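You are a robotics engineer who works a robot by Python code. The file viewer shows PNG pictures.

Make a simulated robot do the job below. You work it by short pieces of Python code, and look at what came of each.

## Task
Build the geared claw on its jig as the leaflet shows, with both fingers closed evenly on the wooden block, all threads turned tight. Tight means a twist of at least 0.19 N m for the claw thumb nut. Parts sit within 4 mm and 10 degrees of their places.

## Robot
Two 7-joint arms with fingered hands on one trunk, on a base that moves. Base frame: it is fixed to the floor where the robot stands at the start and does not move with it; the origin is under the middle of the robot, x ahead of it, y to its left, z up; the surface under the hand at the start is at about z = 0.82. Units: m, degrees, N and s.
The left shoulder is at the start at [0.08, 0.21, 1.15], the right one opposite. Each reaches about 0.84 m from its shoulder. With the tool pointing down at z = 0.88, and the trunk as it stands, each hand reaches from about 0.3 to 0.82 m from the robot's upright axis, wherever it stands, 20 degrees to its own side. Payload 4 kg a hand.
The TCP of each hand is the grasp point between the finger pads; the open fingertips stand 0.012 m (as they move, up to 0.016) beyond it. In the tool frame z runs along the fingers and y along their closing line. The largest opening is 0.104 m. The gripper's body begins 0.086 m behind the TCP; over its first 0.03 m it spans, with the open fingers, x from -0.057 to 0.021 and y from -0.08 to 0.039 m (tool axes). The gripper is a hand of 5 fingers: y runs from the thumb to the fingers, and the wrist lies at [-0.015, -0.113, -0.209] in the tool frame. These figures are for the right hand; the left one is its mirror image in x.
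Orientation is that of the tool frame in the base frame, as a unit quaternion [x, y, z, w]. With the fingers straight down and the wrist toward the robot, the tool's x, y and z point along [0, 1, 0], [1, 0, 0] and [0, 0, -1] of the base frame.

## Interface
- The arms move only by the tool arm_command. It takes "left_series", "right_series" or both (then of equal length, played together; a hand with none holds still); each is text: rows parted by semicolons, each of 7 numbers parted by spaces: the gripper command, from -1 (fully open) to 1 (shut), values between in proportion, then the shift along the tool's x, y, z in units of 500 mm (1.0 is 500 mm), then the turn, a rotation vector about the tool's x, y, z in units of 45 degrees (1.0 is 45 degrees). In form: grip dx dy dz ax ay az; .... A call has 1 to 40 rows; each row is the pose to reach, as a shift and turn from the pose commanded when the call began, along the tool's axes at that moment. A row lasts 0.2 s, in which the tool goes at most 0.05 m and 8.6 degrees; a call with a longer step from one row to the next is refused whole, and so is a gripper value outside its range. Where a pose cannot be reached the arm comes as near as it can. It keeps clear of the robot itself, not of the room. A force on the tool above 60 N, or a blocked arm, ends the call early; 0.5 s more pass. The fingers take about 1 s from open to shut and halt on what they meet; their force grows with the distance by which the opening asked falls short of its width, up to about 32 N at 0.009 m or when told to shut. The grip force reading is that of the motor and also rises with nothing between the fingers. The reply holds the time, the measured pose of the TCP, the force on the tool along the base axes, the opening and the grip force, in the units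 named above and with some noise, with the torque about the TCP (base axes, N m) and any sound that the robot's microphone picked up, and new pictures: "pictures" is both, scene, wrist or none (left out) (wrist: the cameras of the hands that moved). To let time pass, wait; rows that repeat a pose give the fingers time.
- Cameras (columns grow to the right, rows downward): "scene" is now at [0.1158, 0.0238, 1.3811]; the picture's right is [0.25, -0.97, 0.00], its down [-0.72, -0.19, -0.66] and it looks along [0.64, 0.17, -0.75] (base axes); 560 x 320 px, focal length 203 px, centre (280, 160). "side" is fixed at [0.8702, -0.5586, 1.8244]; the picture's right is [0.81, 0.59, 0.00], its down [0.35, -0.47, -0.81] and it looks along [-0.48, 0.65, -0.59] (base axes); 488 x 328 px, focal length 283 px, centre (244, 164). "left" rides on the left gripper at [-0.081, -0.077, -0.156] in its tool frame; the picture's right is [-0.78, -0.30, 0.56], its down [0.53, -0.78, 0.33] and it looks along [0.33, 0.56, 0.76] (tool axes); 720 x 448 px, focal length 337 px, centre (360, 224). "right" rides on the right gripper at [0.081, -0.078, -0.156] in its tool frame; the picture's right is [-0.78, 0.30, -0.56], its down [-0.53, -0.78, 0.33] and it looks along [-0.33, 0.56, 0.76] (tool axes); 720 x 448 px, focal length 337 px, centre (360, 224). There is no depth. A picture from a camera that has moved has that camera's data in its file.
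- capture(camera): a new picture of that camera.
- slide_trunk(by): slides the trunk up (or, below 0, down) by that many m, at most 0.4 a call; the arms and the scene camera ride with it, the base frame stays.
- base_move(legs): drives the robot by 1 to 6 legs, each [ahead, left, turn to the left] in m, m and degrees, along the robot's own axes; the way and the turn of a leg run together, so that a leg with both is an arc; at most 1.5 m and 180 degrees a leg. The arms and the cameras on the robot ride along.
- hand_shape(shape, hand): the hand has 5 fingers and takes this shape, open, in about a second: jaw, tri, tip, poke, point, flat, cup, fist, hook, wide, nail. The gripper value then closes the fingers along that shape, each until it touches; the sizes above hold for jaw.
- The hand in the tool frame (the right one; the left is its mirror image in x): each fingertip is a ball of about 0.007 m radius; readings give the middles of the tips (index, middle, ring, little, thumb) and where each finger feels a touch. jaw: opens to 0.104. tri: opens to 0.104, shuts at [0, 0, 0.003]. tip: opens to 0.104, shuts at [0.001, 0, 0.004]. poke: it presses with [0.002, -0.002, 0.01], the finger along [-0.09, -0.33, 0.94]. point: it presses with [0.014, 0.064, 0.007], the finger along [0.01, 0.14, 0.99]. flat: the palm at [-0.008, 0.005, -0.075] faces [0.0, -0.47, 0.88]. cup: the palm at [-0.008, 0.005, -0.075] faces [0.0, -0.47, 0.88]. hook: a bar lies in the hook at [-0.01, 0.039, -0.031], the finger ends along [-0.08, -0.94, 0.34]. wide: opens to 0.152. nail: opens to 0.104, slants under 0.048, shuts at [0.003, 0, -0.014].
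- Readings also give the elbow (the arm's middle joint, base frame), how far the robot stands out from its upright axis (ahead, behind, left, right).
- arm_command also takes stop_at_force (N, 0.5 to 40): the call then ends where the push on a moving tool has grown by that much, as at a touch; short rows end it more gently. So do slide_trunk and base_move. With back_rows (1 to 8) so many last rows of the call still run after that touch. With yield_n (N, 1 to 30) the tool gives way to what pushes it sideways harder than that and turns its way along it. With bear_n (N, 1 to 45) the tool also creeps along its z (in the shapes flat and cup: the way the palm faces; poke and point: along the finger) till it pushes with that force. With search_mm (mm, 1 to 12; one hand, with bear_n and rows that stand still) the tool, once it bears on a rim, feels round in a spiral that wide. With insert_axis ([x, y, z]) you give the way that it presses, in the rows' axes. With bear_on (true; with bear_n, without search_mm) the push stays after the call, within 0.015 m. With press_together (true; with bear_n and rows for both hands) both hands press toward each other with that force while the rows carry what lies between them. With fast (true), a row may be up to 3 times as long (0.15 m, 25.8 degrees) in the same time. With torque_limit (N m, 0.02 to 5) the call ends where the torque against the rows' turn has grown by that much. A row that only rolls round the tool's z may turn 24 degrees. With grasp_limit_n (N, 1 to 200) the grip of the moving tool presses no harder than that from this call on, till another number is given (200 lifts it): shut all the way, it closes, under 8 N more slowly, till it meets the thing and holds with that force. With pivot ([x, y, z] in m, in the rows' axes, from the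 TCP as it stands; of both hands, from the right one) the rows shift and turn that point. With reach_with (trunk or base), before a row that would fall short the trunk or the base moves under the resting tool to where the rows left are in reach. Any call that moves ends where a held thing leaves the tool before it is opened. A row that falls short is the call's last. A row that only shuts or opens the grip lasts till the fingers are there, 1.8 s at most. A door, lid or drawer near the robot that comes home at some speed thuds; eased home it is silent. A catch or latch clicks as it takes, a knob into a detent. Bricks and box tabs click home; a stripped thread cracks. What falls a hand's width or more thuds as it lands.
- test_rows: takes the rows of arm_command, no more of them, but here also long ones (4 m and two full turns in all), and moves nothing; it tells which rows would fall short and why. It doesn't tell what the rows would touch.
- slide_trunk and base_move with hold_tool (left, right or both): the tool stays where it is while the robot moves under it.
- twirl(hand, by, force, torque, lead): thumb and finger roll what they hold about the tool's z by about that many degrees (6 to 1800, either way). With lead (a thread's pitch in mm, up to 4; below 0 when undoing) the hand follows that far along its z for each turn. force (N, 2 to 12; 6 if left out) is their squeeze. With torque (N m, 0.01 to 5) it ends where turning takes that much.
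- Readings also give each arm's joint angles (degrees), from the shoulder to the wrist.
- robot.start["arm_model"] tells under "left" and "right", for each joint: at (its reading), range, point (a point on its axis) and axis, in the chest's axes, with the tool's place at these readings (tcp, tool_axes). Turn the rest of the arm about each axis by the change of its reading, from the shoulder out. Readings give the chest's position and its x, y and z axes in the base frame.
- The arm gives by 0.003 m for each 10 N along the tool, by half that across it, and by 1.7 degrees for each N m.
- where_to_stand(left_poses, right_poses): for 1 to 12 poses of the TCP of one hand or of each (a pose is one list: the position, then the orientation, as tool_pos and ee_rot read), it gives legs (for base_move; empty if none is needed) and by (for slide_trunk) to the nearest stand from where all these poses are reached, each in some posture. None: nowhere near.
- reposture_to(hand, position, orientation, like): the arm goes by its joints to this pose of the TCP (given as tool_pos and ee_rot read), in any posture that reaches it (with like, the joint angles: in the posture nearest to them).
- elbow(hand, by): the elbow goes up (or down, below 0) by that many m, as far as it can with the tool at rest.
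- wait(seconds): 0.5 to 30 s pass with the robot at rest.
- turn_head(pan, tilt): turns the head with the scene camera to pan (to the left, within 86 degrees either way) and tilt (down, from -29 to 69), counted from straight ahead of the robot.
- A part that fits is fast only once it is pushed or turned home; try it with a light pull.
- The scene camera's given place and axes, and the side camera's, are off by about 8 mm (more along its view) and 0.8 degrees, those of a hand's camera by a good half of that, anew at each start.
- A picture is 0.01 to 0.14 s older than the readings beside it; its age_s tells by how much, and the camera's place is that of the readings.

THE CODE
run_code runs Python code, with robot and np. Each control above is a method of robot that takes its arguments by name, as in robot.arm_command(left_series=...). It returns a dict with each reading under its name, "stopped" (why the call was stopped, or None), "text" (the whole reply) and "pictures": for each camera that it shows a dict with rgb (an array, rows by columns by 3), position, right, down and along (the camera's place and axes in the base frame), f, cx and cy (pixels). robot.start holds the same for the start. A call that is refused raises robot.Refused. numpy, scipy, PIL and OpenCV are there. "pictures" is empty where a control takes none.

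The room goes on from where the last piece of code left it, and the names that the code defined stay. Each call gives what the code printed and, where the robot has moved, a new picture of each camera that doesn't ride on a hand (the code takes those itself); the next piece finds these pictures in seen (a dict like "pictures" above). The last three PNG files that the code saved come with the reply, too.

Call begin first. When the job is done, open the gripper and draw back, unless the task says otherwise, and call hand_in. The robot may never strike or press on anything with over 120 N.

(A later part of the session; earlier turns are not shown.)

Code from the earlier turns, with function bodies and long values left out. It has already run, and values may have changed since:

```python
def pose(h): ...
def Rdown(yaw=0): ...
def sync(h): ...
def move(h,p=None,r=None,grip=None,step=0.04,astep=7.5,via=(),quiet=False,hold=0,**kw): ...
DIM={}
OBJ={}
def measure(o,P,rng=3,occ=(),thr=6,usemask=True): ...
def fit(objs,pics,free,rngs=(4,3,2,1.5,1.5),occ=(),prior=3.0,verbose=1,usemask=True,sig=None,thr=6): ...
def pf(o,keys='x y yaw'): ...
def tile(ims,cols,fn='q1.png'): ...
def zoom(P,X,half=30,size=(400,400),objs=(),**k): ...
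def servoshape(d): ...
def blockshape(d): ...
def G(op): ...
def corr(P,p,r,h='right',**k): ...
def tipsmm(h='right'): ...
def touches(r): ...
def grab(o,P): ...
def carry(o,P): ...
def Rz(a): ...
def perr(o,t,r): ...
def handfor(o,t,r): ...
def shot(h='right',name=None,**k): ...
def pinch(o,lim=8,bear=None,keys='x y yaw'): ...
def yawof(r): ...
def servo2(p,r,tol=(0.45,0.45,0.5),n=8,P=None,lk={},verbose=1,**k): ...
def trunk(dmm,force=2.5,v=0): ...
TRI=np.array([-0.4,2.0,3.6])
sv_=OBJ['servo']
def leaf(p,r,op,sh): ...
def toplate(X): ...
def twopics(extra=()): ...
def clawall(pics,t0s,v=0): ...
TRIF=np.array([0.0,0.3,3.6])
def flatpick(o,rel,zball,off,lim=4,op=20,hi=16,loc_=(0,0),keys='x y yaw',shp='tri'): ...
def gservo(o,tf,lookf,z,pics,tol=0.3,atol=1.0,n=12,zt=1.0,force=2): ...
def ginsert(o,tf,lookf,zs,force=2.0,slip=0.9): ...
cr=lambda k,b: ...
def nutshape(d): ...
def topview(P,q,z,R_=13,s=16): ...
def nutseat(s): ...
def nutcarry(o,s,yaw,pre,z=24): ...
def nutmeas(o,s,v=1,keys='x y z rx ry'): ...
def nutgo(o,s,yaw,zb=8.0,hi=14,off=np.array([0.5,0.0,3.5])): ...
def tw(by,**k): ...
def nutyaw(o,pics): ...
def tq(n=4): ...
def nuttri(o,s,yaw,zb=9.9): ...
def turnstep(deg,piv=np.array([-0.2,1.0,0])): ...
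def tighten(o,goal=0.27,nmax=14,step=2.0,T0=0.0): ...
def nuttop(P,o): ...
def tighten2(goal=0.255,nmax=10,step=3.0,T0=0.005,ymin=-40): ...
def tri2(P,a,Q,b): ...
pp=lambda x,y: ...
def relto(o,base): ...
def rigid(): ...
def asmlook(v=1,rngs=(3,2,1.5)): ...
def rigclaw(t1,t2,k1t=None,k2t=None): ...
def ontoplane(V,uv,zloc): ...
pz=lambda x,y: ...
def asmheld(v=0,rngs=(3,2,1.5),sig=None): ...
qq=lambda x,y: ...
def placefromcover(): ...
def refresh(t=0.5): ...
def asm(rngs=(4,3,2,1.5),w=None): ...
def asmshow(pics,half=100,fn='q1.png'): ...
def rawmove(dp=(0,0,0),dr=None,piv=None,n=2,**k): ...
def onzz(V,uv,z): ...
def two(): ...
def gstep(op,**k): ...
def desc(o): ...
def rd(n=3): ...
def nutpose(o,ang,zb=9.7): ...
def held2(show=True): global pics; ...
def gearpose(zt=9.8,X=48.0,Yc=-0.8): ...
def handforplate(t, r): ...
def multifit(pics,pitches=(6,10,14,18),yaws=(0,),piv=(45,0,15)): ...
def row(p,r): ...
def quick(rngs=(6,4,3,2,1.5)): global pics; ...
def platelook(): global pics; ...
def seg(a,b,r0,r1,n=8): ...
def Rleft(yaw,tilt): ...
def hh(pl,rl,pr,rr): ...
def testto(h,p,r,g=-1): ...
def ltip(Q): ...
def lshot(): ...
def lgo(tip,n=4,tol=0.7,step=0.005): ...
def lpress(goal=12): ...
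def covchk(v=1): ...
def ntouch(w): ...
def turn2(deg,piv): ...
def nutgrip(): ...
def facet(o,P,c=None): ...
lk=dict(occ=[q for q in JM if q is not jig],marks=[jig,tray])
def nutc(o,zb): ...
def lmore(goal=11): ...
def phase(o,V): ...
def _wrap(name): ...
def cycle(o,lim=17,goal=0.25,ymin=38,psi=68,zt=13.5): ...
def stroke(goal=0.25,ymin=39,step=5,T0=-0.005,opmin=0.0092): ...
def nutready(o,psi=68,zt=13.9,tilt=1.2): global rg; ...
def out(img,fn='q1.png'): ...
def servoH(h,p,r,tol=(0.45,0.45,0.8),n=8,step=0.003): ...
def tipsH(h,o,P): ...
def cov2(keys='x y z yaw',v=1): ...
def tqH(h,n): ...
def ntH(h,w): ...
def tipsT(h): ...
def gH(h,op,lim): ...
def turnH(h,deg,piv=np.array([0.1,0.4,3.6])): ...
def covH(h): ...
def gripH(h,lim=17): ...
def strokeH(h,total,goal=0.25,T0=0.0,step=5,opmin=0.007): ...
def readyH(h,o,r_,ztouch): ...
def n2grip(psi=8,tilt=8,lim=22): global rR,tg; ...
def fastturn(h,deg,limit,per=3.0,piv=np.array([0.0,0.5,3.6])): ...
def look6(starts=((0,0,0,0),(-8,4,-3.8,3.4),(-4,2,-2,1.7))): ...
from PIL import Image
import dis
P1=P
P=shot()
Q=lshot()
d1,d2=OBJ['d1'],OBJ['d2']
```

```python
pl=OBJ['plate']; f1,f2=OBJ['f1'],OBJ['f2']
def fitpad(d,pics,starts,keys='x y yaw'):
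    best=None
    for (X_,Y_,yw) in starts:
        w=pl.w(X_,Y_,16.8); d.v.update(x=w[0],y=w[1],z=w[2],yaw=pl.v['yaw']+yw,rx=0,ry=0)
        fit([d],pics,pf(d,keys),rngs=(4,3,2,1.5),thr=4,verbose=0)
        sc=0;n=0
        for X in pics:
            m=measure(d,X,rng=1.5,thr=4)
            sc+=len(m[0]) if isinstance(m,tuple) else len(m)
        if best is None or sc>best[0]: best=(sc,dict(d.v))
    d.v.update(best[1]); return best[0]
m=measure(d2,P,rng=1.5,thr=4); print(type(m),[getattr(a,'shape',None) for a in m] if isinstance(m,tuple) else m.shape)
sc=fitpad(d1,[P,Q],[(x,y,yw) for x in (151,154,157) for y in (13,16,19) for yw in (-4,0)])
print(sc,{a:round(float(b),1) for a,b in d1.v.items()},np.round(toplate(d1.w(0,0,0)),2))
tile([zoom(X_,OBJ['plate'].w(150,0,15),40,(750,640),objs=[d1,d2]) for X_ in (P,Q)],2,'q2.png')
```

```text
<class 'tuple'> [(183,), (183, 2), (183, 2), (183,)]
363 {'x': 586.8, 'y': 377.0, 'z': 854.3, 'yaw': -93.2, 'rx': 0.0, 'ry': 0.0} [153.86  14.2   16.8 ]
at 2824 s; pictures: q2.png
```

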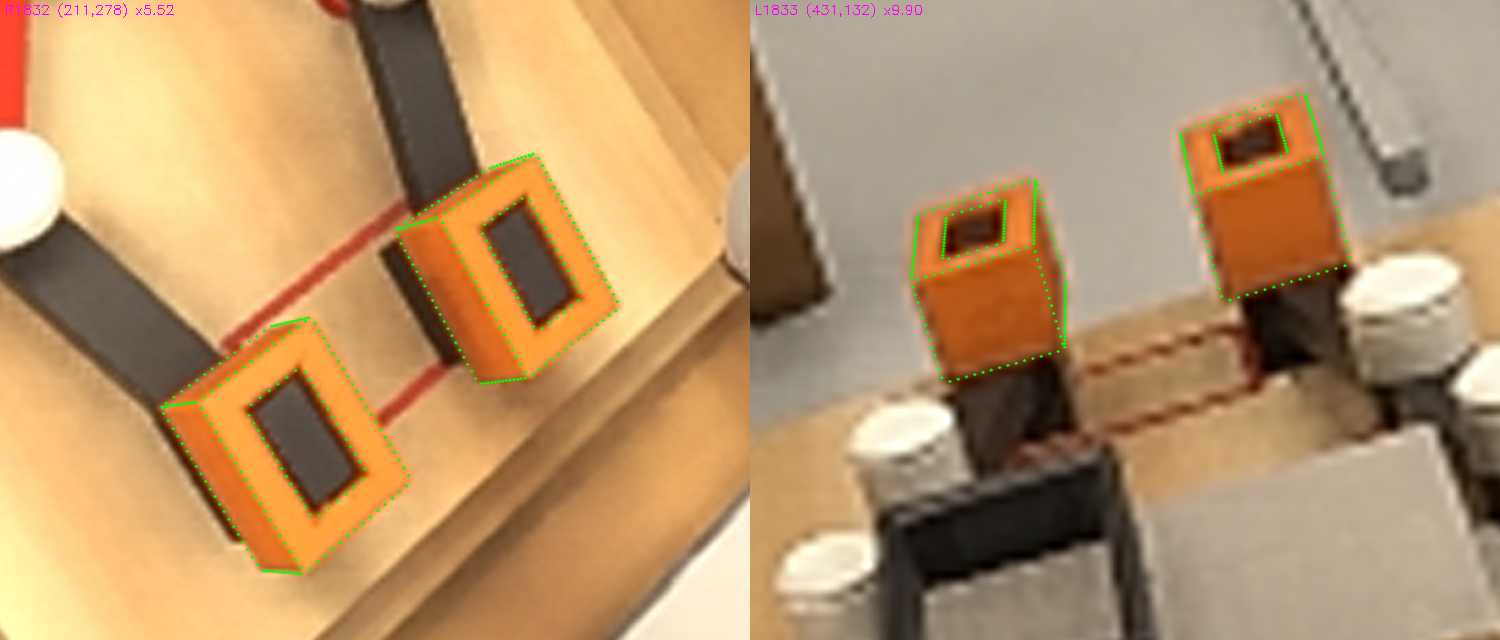

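```python
sv=OBJ['servo']; print(sv is sv_, trunk.z if hasattr(trunk,'z') else None, lk.keys())
print(TRI,TRIF)
c=sv.w(9.8,0,26); print(c)
r0=Rdown(1.8)
for z in (960,900,865):
    print(z,leaf(np.array([c[0],c[1],z]),r0,34,'tri'))
print(testto('right',np.array([c[0],c[1],862]),r0))
move('right',np.array([590,330,965])/1000,Rdown(20),quiet=True)
move('right',np.array([660,60,965])/1000,r0,grip=G(34),quiet=True)
P=shot()
Image.fromarray(P['rgb']).resize((1440,896),Image.LANCZOS).save('q1.png')
```

```text
True None dict_keys(['occ', 'marks'])
[-0.4  2.   3.6] [0.  0.3 3.6]
[710.4684  36.8567 858.9226]
960 64.2
900 34.0
865 16.4
every row is in reach
right fingertips at the last pose, as now bent (base frame): [[0.731, 0.046, 0.858], [0.731, 0.029, 0.858], [0.706, 0.012, 0.917], [0.705, 0.001, 0.924], [0.692, 0.036, 0.859]]
loc R1834: edges 1347 (0.11) pts 281 (0.16) tool=[659.99  61.78 967.16] sd=[0.13 0.12 0.1 ] | -meas [ 1.3 -0.1  0.3] [-0.07 -0.01  0.03] | -cmd [-0.   1.8  2.2] [0.18 0.07 0.5 ]
at 2827 s; pictures: scene, side, q1.png
```

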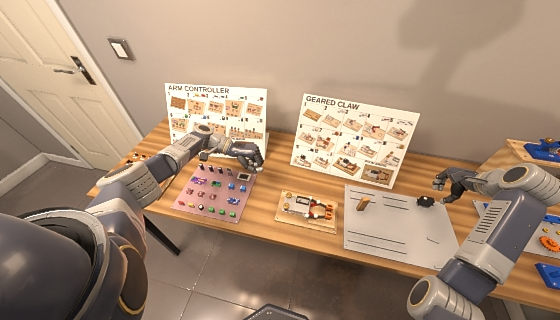

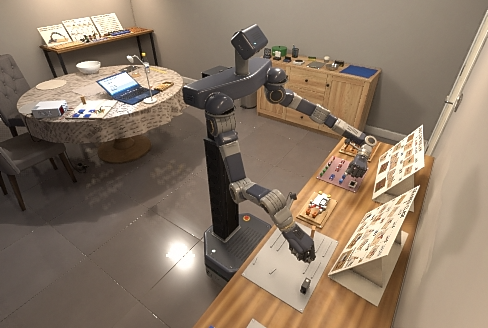

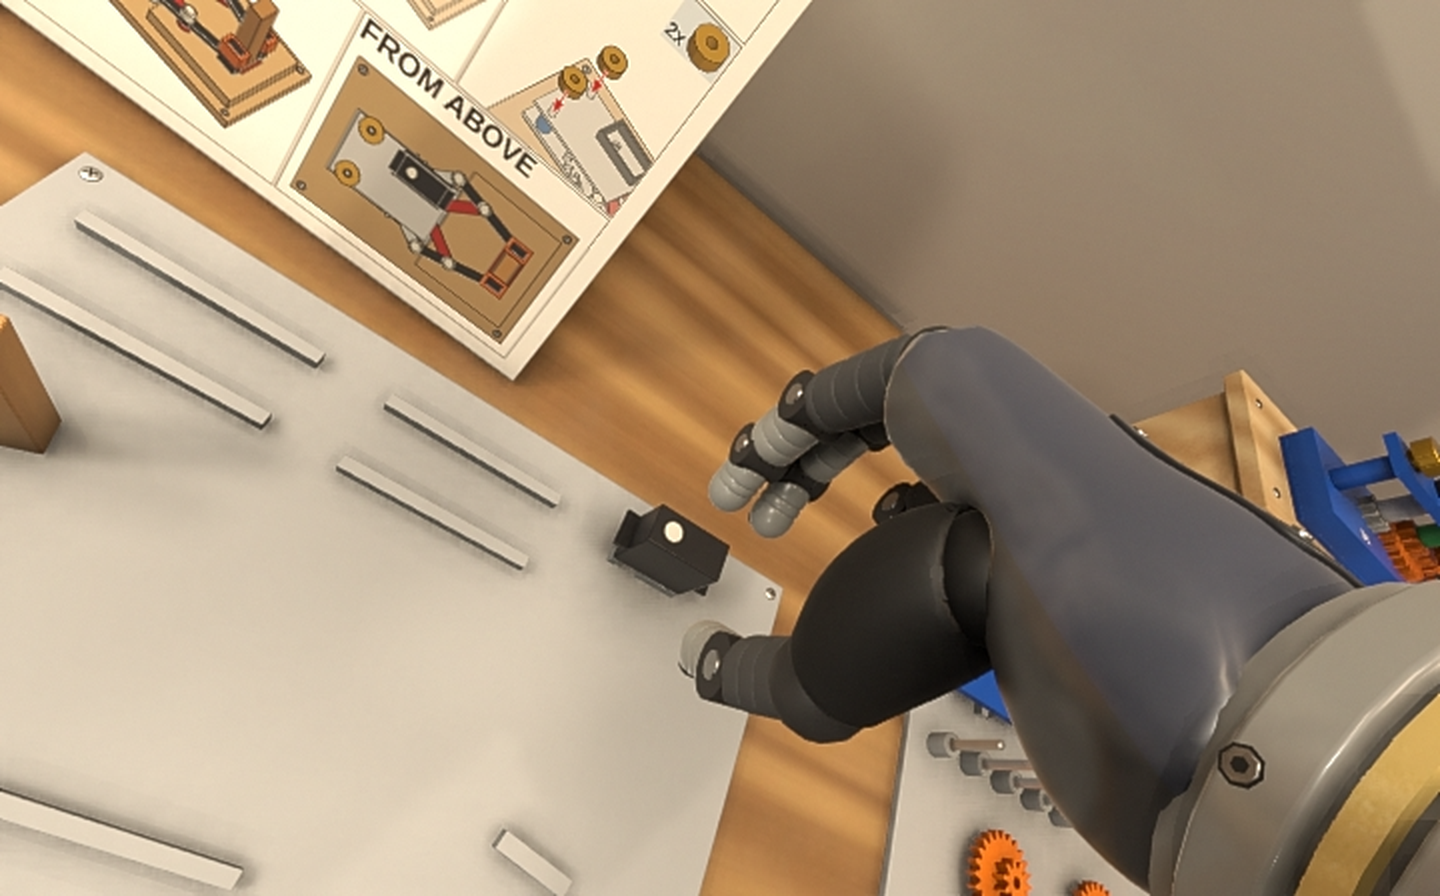

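```python
Pa=P
move('right',np.array([c[0],c[1],900])/1000,r0,quiet=True)
P=shot()
fit([sv],[P,Pa],pf(sv,'x y z yaw'),rngs=(4,3,2,1.5),thr=4,verbose=1)
print({a:round(float(b),2) for a,b in sv.v.items()})
tile([zoom(X_,sv.w(9.8,0,15),40,(500,500),objs=o_) for X_ in (P,Pa) for o_ in ([sv],[])],2,'q1.png')
```

```text
loc R1835: edges 786 (0.10) pts 129 (0.27) tool=[710.7   35.82 903.49] sd=[0.09 0.08 0.12] | -meas [ 0.6 -0.5  1. ] [-0.08 -0.02  0.01] | -cmd [ 0.2 -1.   3.5] [0.16 0.06 0.48]
n=619 med=0.20 | servo.x=710.23(0.18) servo.y=46.69(0.15) servo.z=832.96(0.39) servo.yaw=-88.12(0.18)
{'x': 710.23, 'y': 46.69, 'z': 832.96, 'yaw': -88.12, 'rx': 0.0, 'ry': 0.0}
at 2829 s; pictures: scene, side, q1.png
```

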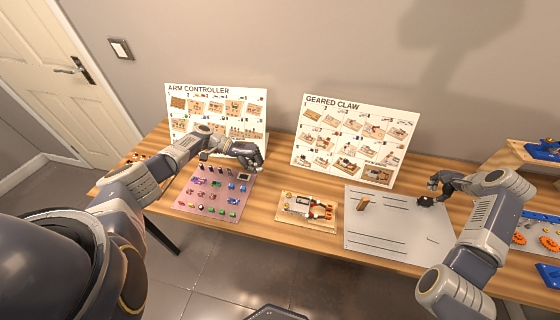

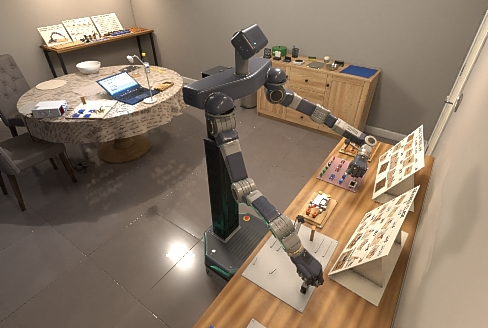

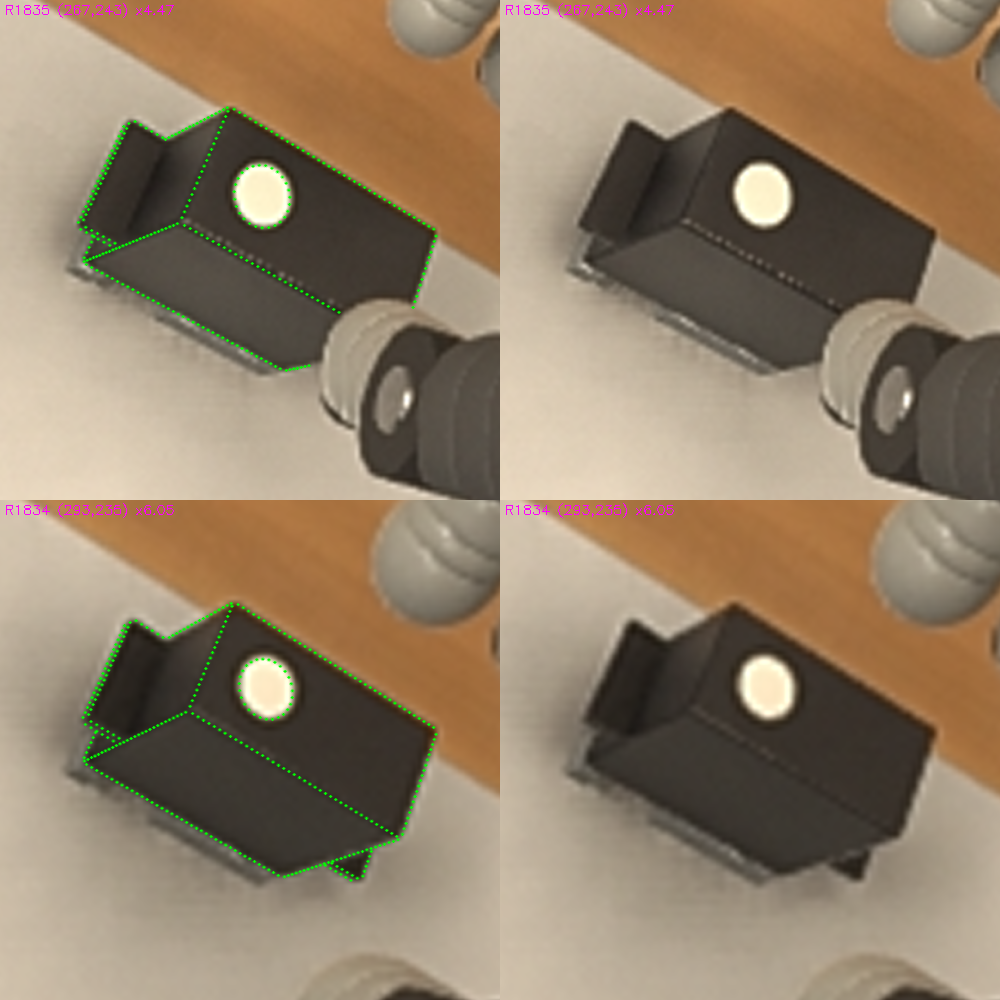

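```python
rg=Rdown(sv.v['yaw']+90)
pg=sv.w(9.8,0,26)-rg.apply(TRIF)
print(pg)
move('right',(pg+[0,0,18])/1000,rg,grip=G(32),quiet=True)
P=servo2(pg+[0,0,14],rg,tol=(0.5,0.6,1.5),lk=dict(occ=[sv]),step=0.003)
P=shot(occ=[sv])
print(P['vp']*1000-pg)
r=trunk(pg[2]-P['vp'][2]*1000,2.5)
P=shot(occ=[sv])
print(P['vp']*1000-pg, touches(robot.wait(seconds=0.5)))
tile([zoom(P,sv.w(9.8,0,25),45,(700,600),objs=o_) for o_ in ([sv],[])],2,'q1.png')
```

```text
[710.2489  36.8887 862.5555]
servo2 5 err [ 0.1  0.3 -0.6] [ 0.11  0.18 -0.11] F [-0.4, -0.3, -0.6]
loc R1842: edges 735 (0.10) pts 64 (0.34) tool=[710.35  37.2  875.95] sd=[0.08 0.08 0.13] | -meas [ 1.  -0.6 -0.2] [-0.05  0.02 -0.01] | -cmd [2.6 1.  0.2] [ 0.12  0.2  -0.09]
[ 0.1038  0.3072 13.3963]
loc R1843: edges 717 (0.10) pts 53 (0.33) tool=[709.97  37.25 862.47] sd=[0.08 0.08 0.13] | -meas [-0.  -0.9 -0.2] [-0.06  0.03 -0.01] | -cmd [2.2 1.1 0.1] [ 0.11  0.2  -0.09]
[-0.2777  0.3617 -0.0814] []
at 2834 s; pictures: scene, side, q1.png
```

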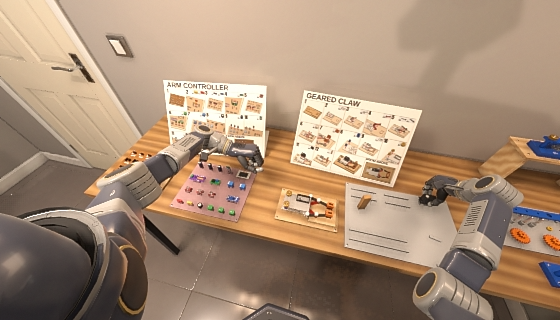

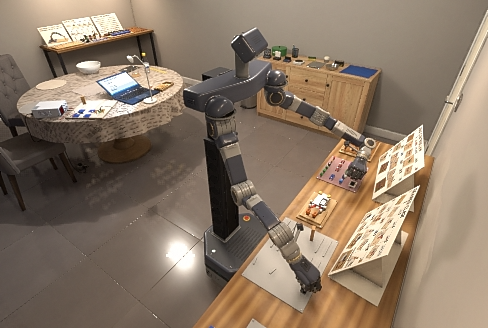

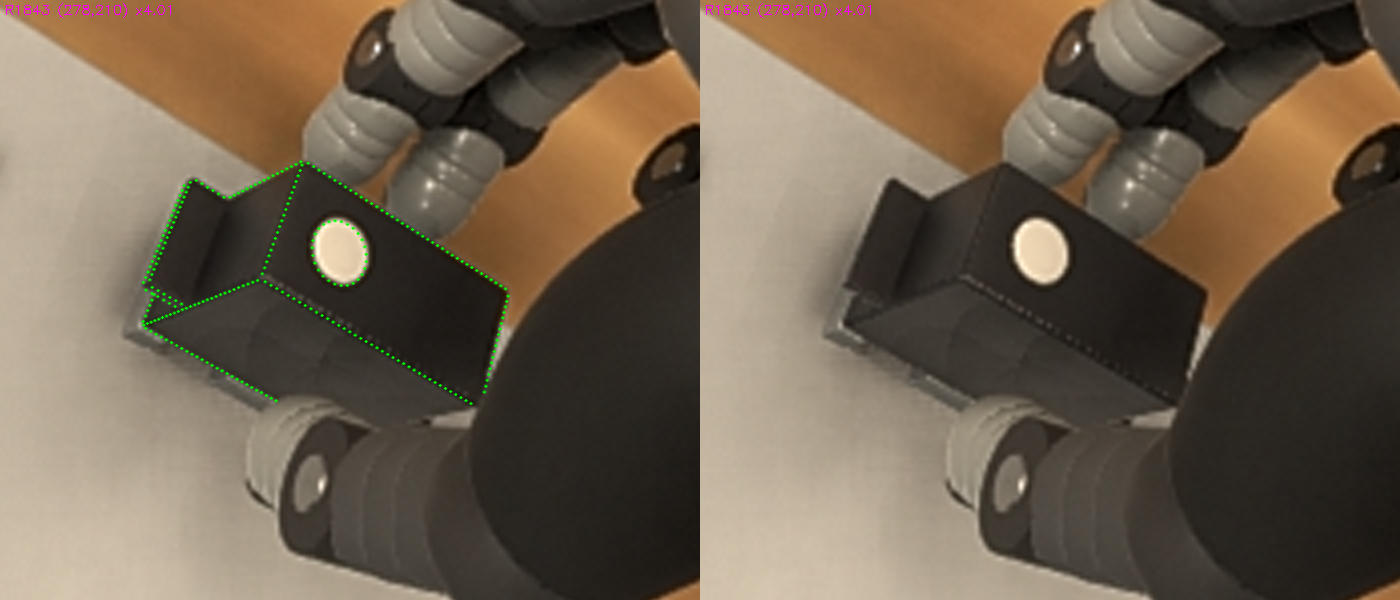

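```python
r=move('right',grip=G(23),hold=2,quiet=True,grasp_limit_n=7)
print(touches(r), r['right_opening'] if 'right_opening' in r else [k for k in r])
P=pinch(sv,lim=7,keys='x y z yaw rx ry')
print({a:round(float(b),2) for a,b in sv.v.items()})
P=shot(occ=[sv],verbose=0)
tile([zoom(P,sv.w(9.8,0,25),45,(700,600),objs=o_) for o_ in ([sv],[])],2,'q1.png')
```

```text
[] 0.0242
R t=2837 p=[0.7099 0.0382 0.8625] yaw=1.8 z=[-0.003  0.003 -1.   ] F=[0.3, -0.3, -0.1] T=[-0.01, -0.01, -0.01] op=0.0174 gf=6.8
[[8.7, 13.9, 4.0], [-8.3, 15.2, 3.5], [0.2, -15.8, 2.8]] ['right_touch: [[0.0089, 0.0089, 0.0045], [-0.0073, 0.009, 0.0034], -, -, [0.0, -0.0111, 0.0026]]']
loc R1844: edges 447 (0.06) pts 48 (0.29) tool=[709.92  37.26 862.3 ] sd=[0.1  0.1  0.14] | -meas [ 0.  -0.9 -0.2] [-0.04  0.05  0.  ] | -cmd [ 2.2  1.1 -0.1] [ 0.13  0.23 -0.08]
n=243 med=0.17 | servo.x=709.09(0.23) servo.y=46.78(0.25) servo.z=832.77(0.45) servo.yaw=-88.37(0.34) servo.rx=0.38(0.38) servo.ry=1.33(0.25)
in hand [ 9.47 -0.42 29.56] x-axis angle -179.84 tilt [-0.29  1.11]
{'x': 709.09, 'y': 46.78, 'z': 832.77, 'yaw': -88.37, 'rx': 0.38, 'ry': 1.33}
at 2837 s; pictures: scene, side, q1.png
```

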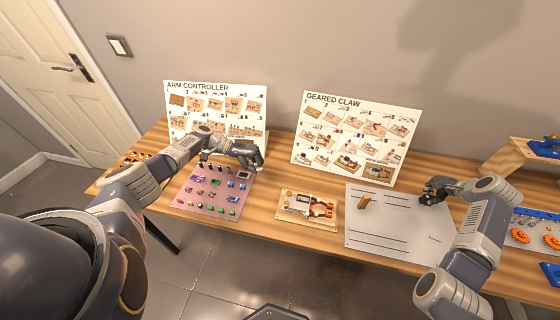

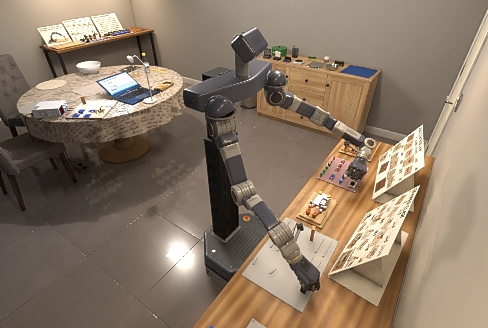

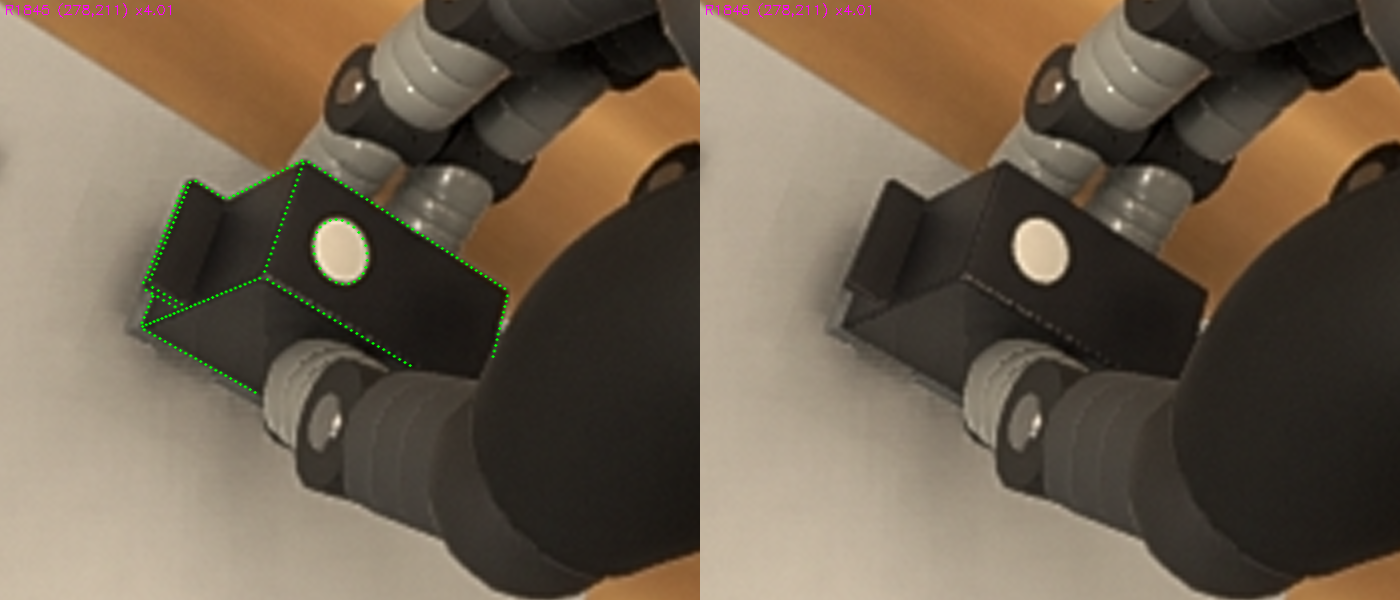

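```python
def svlook(v=1,pics=None,left=False,sig={'x':1,'y':1,'z':1,'yaw':2,'rx':2,'ry':2}):
    P=shot(occ=[sv],verbose=0)
    carry(sv,P)
    pics=[P]
    if left: pics.append(lshot())
    fit([sv],pics,pf(sv,'x y z yaw rx ry'),rngs=(4,3,2,1.5),thr=3,verbose=0)
    grab(sv,P)
    if v: print({a:round(float(b),2) for a,b in sv.v.items()})
    return pics
r=trunk(5,4); svlook()
r=trunk(10,4); pics=svlook()
robot.wait(seconds=2); pics=svlook()
print(tq(), touches(robot.wait(seconds=0.5)))
tile([zoom(pics[0],sv.w(9.8,0,15),50,(700,600),objs=o_) for o_ in ([sv],[])],2,'q1.png')
```

```text
in hand [ 9.16 -0.71 29.72] x-axis angle 179.95 tilt [0.42 1.53]
{'x': 708.98, 'y': 46.04, 'z': 837.01, 'yaw': -88.16, 'rx': -0.35, 'ry': 1.73}
in hand [ 9.29 -0.62 29.73] x-axis angle 179.83 tilt [0.15 1.41]
{'x': 709.25, 'y': 46.5, 'z': 847.23, 'yaw': -88.02, 'rx': -0.07, 'ry': 1.61}
in hand [10.11 -0.7  29.91] x-axis angle -178.48 tilt [-1.75  0.84]
{'x': 709.08, 'y': 47.4, 'z': 847.2, 'yaw': -89.7, 'rx': 1.85, 'ry': 1.1}
(array([-0.0075,  0.0125,  0.01  ]), array([-0.2 ,  0.35, -0.45]), {'stopped': None, 'text': 'clock: 2843.1\nleft_tool_pos: [0.6322, 0.6435, 0.9171]\nleft_ee_rot: [0.946, 0.118, -0.109, 0.282]\nleft_force: [0.2, -0.7, 0.4]\nleft_mean force: [-0.04, 0.01, -0.14]\nleft_ft_torque: [0.03, -0.05, 0.01]\nleft_opening: 0.0\nleft_grasp_force: 0.0\nleft_shape: fist\nleft_fingertips: [[-0.0057, -0.0064, -0.0583], [0.0098, -0.0069, -0.0579], [0.0247, -0.0097, -0.0632], [0.0373, -0.0081, -0.068], [-0.02, 0.0178, -0.0199]]\nleft_joint angles: [41.1, 61.5, -81.9, 31.5, 137.6, -86.2, -93.2]\nleft_elbow: [0.356, 0.838, 1.1238]\nright_tool_pos: [0.7104, 0.0376, 0.8761]\nright_ee_rot: [0.696, 0.718, 0.0, -0.002]\nright_force: [0.1, 0.2, -0.6]\nright_mean force: [-0.49, -0.22, -1.03]\nright_ft_torque: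 [-0.01, 0.04, 0.01]\nright_opening: 0.0177\nright_grasp_force: 6.9\nright_shape: tri\nright_fingertips: [[0.0087, 0.0139, 0.004], [-0.0087, 0.014, 0.0032], [-0.0247, -0.004, -0.0659], [-0.0364, -0.0063, -0.0699], [-0.0001, -0.0175, 0.0029]]\nright_touch: [[0.0089, 0.0092, 0.0045], [-0.0091, 0.0092, 0.0038], -, -, [-0.0005, -0.0111, 0.0032]]\nright_joint angles: [23.4, 42.1, 5.1, 54.8, 16.1, -65.1, -33.2]\nright_elbow: [0.3348, 0.156, 1.0323]\ntrunk travel left (down, up): [-0.646, 0.194]\nrobot x, y, heading: [0.0843, 0.4428, -0.7]\nstands out: [0.684, 0.27, 0.47, 0.47]\nchest position: [0.091, 0.4436, 1.2686]\nchest axes: [[0.9999, -0.0106, -0.0032], [0.0106, 0.9999, -0.0001], [0.0032, 0.0, 1.0]]\nhead pan, tilt: [14.7, 48.4]', 'clock': 2843.1, 'left_tool_pos': [0.6322, 0.6435, 0.9171], 'left_ee_rot': [0.946, 0.118, -0.109, 0.282], 'left_force': [0.2, -0.7, 0.4], 'left_mean force': [-0.04, 0.01, -0.14], 'left_ft_torque': [0.03, -0.05, 0.01], 'left_opening': 0.0, 'left_grasp_force': 0.0, 'left_shape': 'fist', 'left_fingertips': [[-0.0057, -0.0064, -0.0583], [0.0098, -0.0069, -0.0579], [0.0247, -0.0097, -0.0632], [0.0373, -0.0081, -0.068], [-0.02, 0.0178, -0.0199]], 'left_joint angles': [41.1, 61.5, -81.9, 31.5, 137.6, -86.2, -93.2], 'left_elbow': [0.356, 0.838, 1.1238], 'right_tool_pos': [0.7104, 0.0376, 0.8761], 'right_ee_rot': [0.696, 0.718, 0.0, -0.002], 'right_force': [0.1, 0.2, -0.6], 'right_mean force': [-0.49, -0.22, -1.03], 'right_ft_torque': [-0.01, 0.04, 0.01], 'right_opening': 0.0177, 'right_grasp_force': 6.9, 'right_shape': 'tri', 'right_fingertips': [[0.0087, 0.0139, 0.004], [-0.0087, 0.014, 0.0032], [-0.0247, -0.004, -0.0659], [-0.0364, -0.0063, -0.0699], [-0.0001, -0.0175, 0.0029]], 'right_touch': [[0.0089, 0.0092, 0.0045], [-0.0091, 0.0092, 0.0038], None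, None, [-0.0005, -0.0111, 0.0032]], 'right_joint angles': [23.4, 42.1, 5.1, 54.8, 16.1, -65.1, -33.2], 'right_elbow': [0.3348, 0.156, 1.0323], 'trunk travel left (down, up)': [-0.646, 0.194], 'robot x, y, heading': [0.0843, 0.4428, -0.7], 'stands out': [0.684, 0.27, 0.47, 0.47], 'chest position': [0.091, 0.4436, 1.2686], 'chest axes': [[0.9999, -0.0106, -0.0032], [0.0106, 0.9999, -0.0001], [0.0032, 0.0, 1.0]], 'head pan, tilt': [14.7, 48.4], 'pictures': {}}) ['right_touch: [[0.009, 0.009, 0.0043], [-0.0092, 0.0093, 0.0041], -, -, [-0.0001, -0.0108, 0.0037]]']
at 2844 s; pictures: scene, side, q1.png
```

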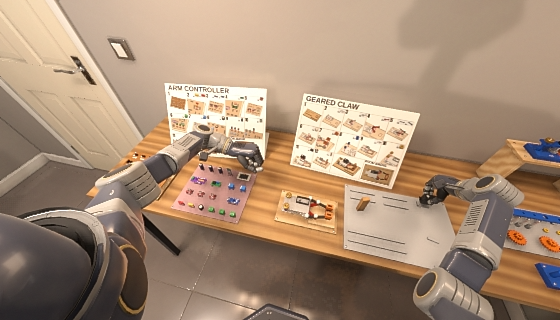

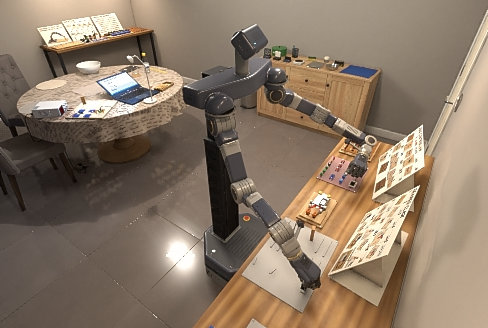

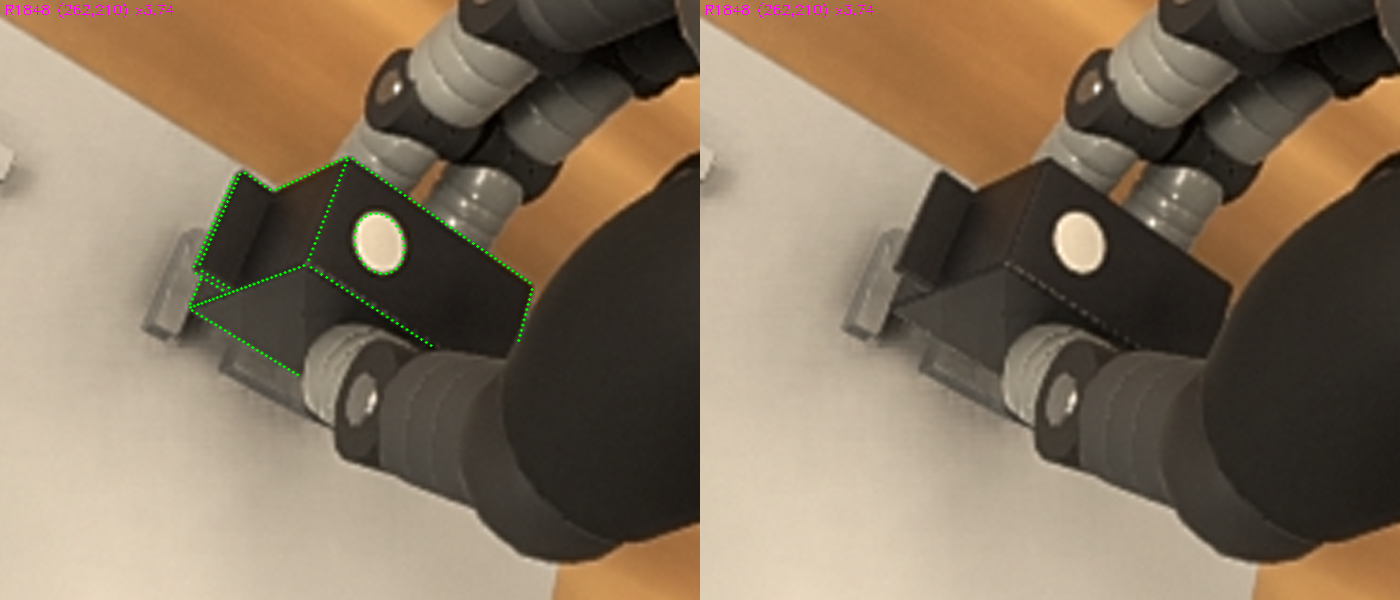

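```python
ims=[]
for i in range(4):
    robot.wait(seconds=1.0); pics=svlook(0); ims.append(zoom(pics[0],sv.w(9.8,0,20),35,(500,450),objs=[]))
    print(tipsmm())
tile(ims,2,'q1.png')
```

```text
in hand [ 9.69 -0.56 29.33] x-axis angle 179.65 tilt [-1.49  0.71]
[[8.7, 13.9, 4.0], [-8.7, 14.0, 3.2], [-0.1, -17.5, 2.9]]
in hand [ 9.68 -0.58 29.33] x-axis angle 179.63 tilt [-1.48  0.73]
[[8.7, 13.9, 4.0], [-8.7, 14.0, 3.2], [-0.1, -17.5, 2.9]]
in hand [ 9.67 -0.57 29.34] x-axis angle 179.61 tilt [-1.46  0.72]
[[8.7, 13.9, 4.0], [-8.7, 14.0, 3.2], [-0.1, -17.5, 2.9]]
in hand [ 9.68 -0.56 29.34] x-axis angle 179.62 tilt [-1.48  0.71]
[[8.7, 13.9, 4.0], [-8.7, 14.0, 3.2], [-0.1, -17.5, 2.9]]
at 2848 s; pictures: scene, side, q1.png
```

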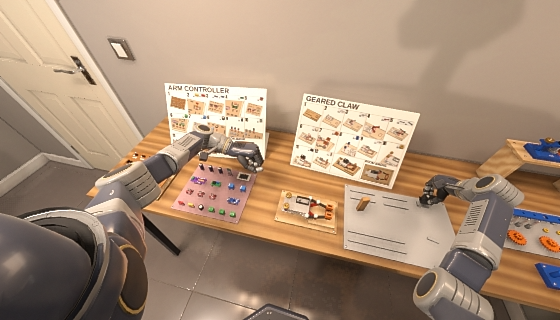

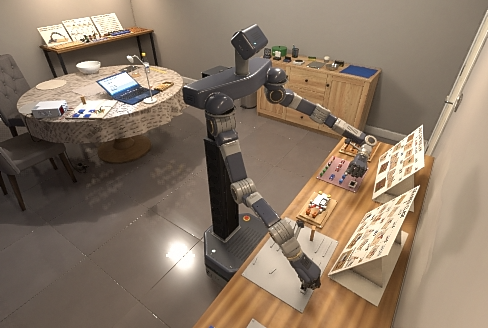

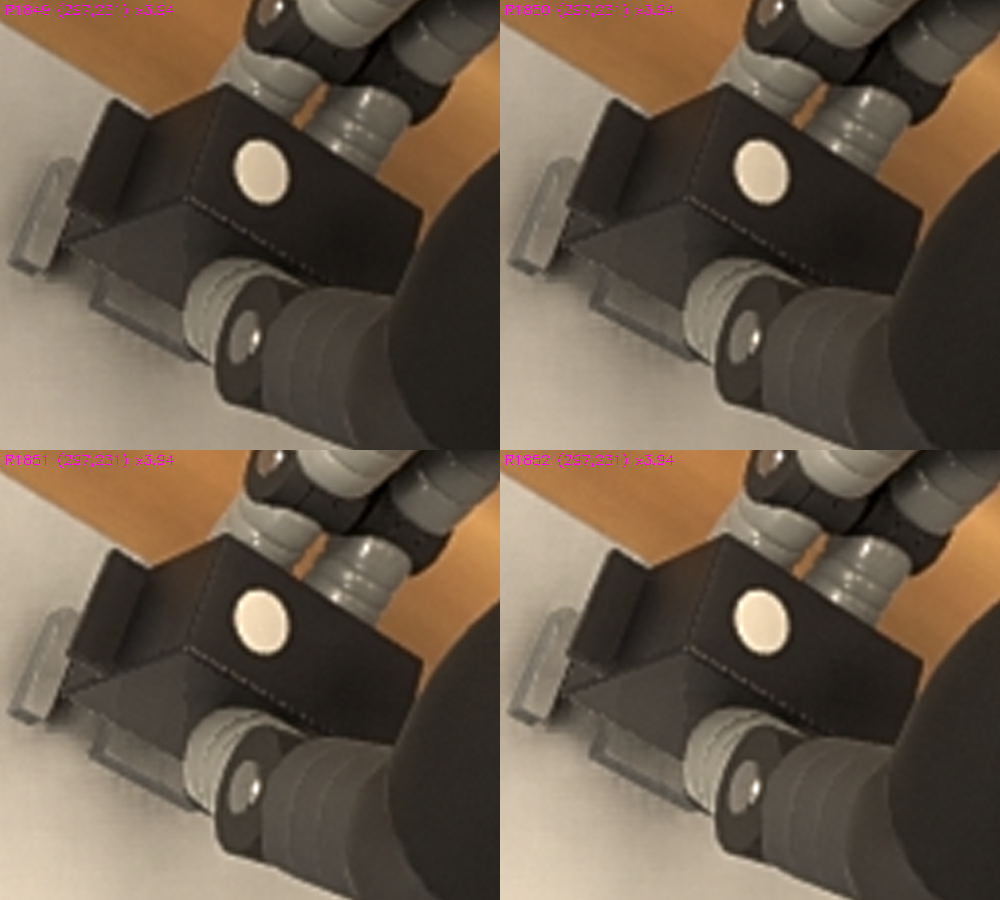

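```python
cv=OBJ['cover']
tgt=cv.w(42.2,15.15,3)
rT=Rz(cv.v['yaw'])
print(tgt)
pH,rH=handfor(sv,tgt+[0,0,40],rT)
print(pH,yawof(rH),rH.apply([0,0,1]))
print(testto('right',pH,rH))
for p_ in ([700,37,890],[560,100,890],[545,280,900],[545,305,930]):
    r=move('right',np.array(p_)/1000,rg,step=0.02,quiet=True)
    print(r.get('stopped'),r['right_opening'],end=' | ')
pics=svlook()
```

```text
[586.3274 482.6639 858.8   ]
[586.5917 473.7449 928.3843] 0.435980223166258 [ 0.0125 -0.0258 -0.9996]
every row is in reach
right fingertips at the last pose, as now bent (base frame): [[0.601, 0.483, 0.925], [0.601, 0.465, 0.925], [0.582, 0.451, 0.995], [0.58, 0.44, 0.999], [0.57, 0.474, 0.925]]
None 0.0177 | None 0.0177 | None 0.017 | None 0.0175 | in hand [10.23 -0.69 29.48] x-axis angle -179.74 tilt [-2.53  1.07]
{'x': 546.0, 'y': 318.73, 'z': 900.93, 'yaw': -88.09, 'rx': 2.41, 'ry': 1.14}
at 2854 s; pictures: scene, side
```

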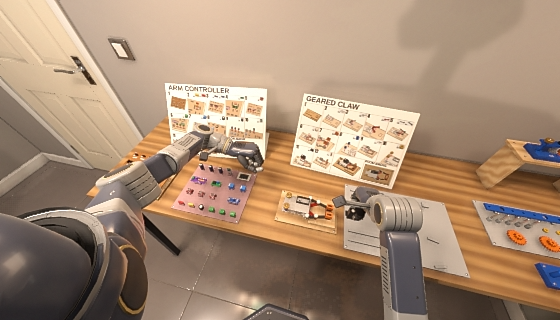

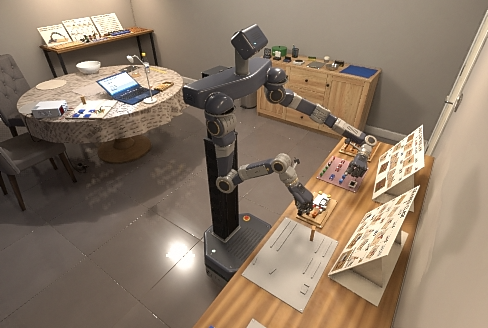

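```python
pH,rH=handfor(sv,tgt+[0,0,32],rT)
r=move('right',(pH+[0,0,8])/1000,rH,step=0.02,quiet=True)
r=move('right',pH/1000,rH,step=0.01,quiet=True)
def svlook2(v=1):
    P=shot(occ=[sv]+JM_occ,verbose=0) if False else shot(occ=[sv,cv],verbose=0)
    carry(sv,P)
    Q=lshot()
    fit([sv],[P,Q],pf(sv,'x y z yaw rx ry'),rngs=(4,3,2,1.5),thr=3,verbose=0)
    grab(sv,P)
    fit([cv],[P,Q],pf(cv,'x y yaw'),rngs=(3,2,1.5),thr=3,verbose=0,occ=[sv,OBJ['n1'],OBJ['n2']])
    if v: print('sv',{a:round(float(b),2) for a,b in sv.v.items()},'cv',np.round([cv.v[k] for k in ('x','y','z','yaw')],2))
    return [P,Q]
pics=svlook2()
tile([zoom(X_,tgt+[0,-10,25],55,(700,600),objs=o_) for X_ in pics for o_ in ([sv,cv],[])],2,'q1.png')
```

```text
in hand [10.23 -0.41 29.2 ] x-axis angle -179.04 tilt [-1.41  0.06]
sv {'x': 587.2, 'y': 483.4, 'z': 890.72, 'yaw': -89.48, 'rx': -0.82, 'ry': -1.08} cv [570.68 524.63 855.8  -89.16]
at 2857 s; pictures: scene, side, q1.png
```

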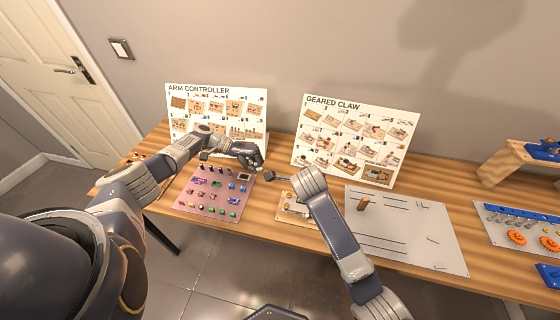

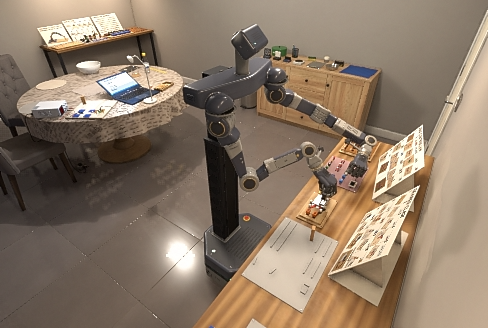

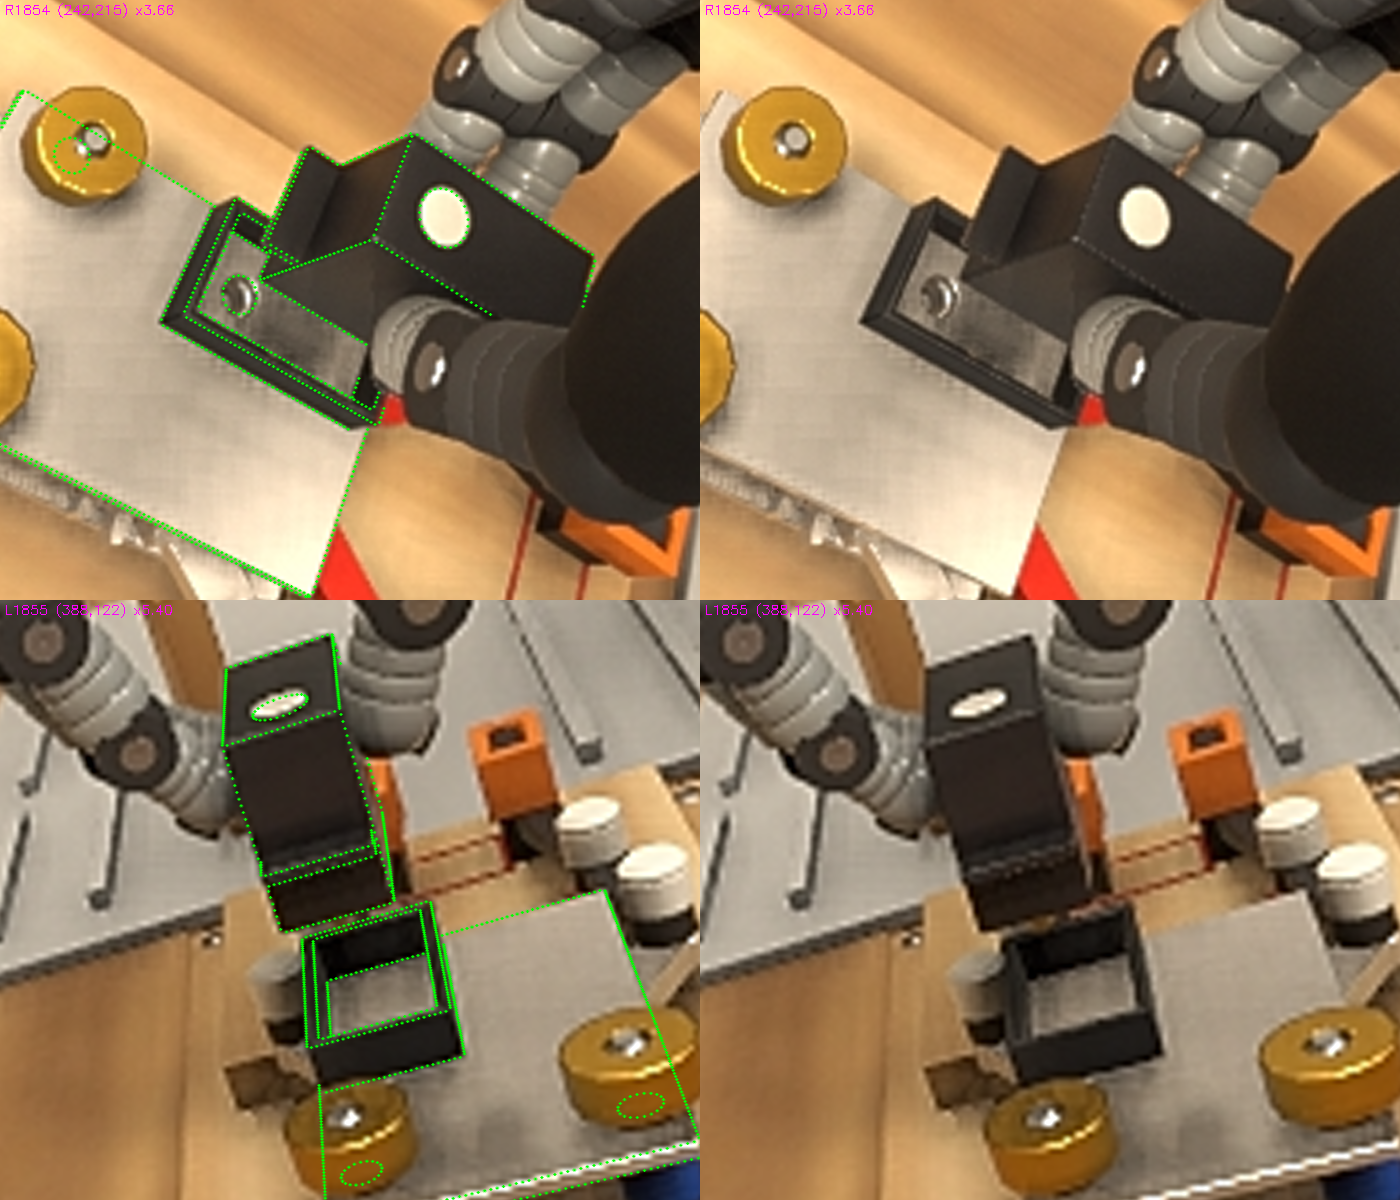

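```python
import io,contextlib
def dd(fn):
    s=[]
    for i in dis.get_instructions(fn):
        if i.opname in ('RESUME','CACHE','PRECALL','PUSH_NULL','POP_TOP','COPY','NOP'): continue
        if i.opname.startswith('LOAD'): s.append(str(i.argrepr or i.argval).replace('NULL + ','').replace('NULL|self + ',''))
        elif i.opname.startswith('STORE'): s.append('->'+str(i.argrepr)+';')
        elif i.opname=='CALL': s.append('(%d)'%i.arg)
        elif i.opname in('BINARY_OP','COMPARE_OP'): s.append(i.argrepr)
        elif i.opname=='BINARY_SUBSCR': s.append('[]')
        else: s.append(i.opname.lower()[:12])
    print(fn.__name__,':',' '.join(s))
dd(gservo); dd(ginsert); dd(perr); dd(corr); dd(trunk)
```

```text
gservo : range + NULL n (1) get_iter extended_arg for_iter ->i; tf (0) unpack_seque ->t, rT; perr + NULL o, t rT (3) unpack_seque ->e, a; np abs + NULL|self e None 2 binary_slice (1) max + NULL|self (0) ->m; m, tol bool(<) pop_jump_if_ abs + NULL e 2 [] z - (1) zt bool(<) pop_jump_if_ np abs + NULL|self a (1) max + NULL|self (0) atol bool(<) pop_jump_if_ pics return_value m 1.5 bool(>) pop_jump_if_ 1.0 jump_forward 0.5 ->gn; np abs + NULL|self a (1) max + NULL|self (0) atol 0.7 * bool(<) pop_jump_if_ 0 jump_forward np abs + NULL|self a (1) max + NULL|self (0) 2 bool(>) pop_jump_if_ 1.0 jump_forward 0.7 ->ga; t 1 gn - e * + ->tt; t 2 [] abs + NULL e 2 [] z - (1) zt 0.6 * bool(>) pop_jump_if_ z jump_forward e 2 [] + tt 2 ->; corr + NULL pics 0 [] build_list handfor + NULL o tt Rot from_rotvec + NULL|self np radians + NULL|self a (1) 1 ga - * (1) rT * (3) list_extend call_intrins abs + NULL e 2 [] z - (1) 5 bool(<) pop_jump_if_ 0.002 jump_forward 0.004 force ('step', 'stop_at_force') build_const_ call_functio ->res; res get + NULL|self 'stopped' (1) to_bool pop_jump_if_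 print + NULL 'STOP' res 'stopped' [] (2) lookf (0) ->pics; extended_arg jump_backwar end_for pics return_value
ginsert : o held 0 [] copy + NULL|self (0) ->h0; None ->pics; zs get_iter for_iter ->z; perr + NULL o build_list tf (0) list_extend call_intrins call_functio unpack_seque ->e, a; z, e 2 [] - ->dz; dz -0.4 bool(>) pop_jump_if_ jump_backwar trunk + NULL dz, force 1 (3) ->r, lookf; (0) ->pics; r get + NULL|self 'stopped' (1) to_bool pop_jump_if_ abs + NULL o held 0 [] 2 [] h0 2 [] - (1) slip bool(>) pop_jump_if_ jump_backwar print + NULL 'halt' (1) pics False build_tuple swap return_value end_for pics True build_tuple return_value
perr : o T + NULL|self (0) unpack_seque ->a, Rm; a, t - np degrees + NULL|self Rot from_matrix + NULL|self Rm (1) r inv + NULL|self (0) * as_rotvec + NULL|self (0) (1) build_tuple return_value
corr : CMD h [] unpack_seque ->cp, cr; move + NULL h, cp np array + NULL|self p (1) 1000 / + P 'vp' [] - r, P 'vr' [] inv + NULL|self (0) * cr * build_tuple build_map 1 True ('hold', 'quiet') build_const_ k dict_update dict_merge call_functio return_value
trunk : make_cell ('left', 'right') get_iter h swap build_map swap get_iter for_iter ->h, h; CMD h [] map_add jump_backwar end_for ->c; ->h; hasattr + NULL trunk 'z' (2) to_bool pop_jump_if_ trunk z jump_forward None ->z0; robot slide_trunk () 'by' dmm 1000 / build_map force to_bool pop_jump_if_ 'stop_at_force' force build_map jump_forward build_map dict_merge call_functio ->r; STATE update + NULL|self r items + NULL|self (0) get_iter k v_ swap build_map swap get_iter for_iter unpack_seque ->k, v_; k startswith + NULL|self ('left', 'right') (1) to_bool pop_jump_if_ jump_backwar k, v_ map_add jump_backwar end_for swap ->v_; ->k; (1) r 'text' [] split + NULL|self '\n' (1) get_iter l make_cell swap build_list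 swap get_iter for_iter ->l; any + NULL l build_tuple <code object <genexpr> at 0x7fe090b17630, file "code154", line 8> make_functio set_function ('stop', 'sound', 'hear', 'click') get_iter (0) (1) to_bool pop_jump_if_ jump_backwar l list_append jump_backwar end_for ->L; ->l; L to_bool pop_jump_if_ v to_bool pop_jump_if_ print + NULL L 'F' r 'right_force' [] (3) r get + NULL|self 'stopped' (1) to_bool pop_jump_if_ sync + NULL 'right' (1) sync + NULL 'left' (1) r return_value c get_iter for_iter ->h, c; h [] 0 [] 0 0 dmm 1000 / build_list + c, h [] 1 [] build_tuple CMD h ->; jump_backwar end_for r return_value swap swap ->h; reraise swap swap ->v_; ->k; reraise swap swap ->l; reraise
at 2857 s; pictures: none, as the robot has not moved
```

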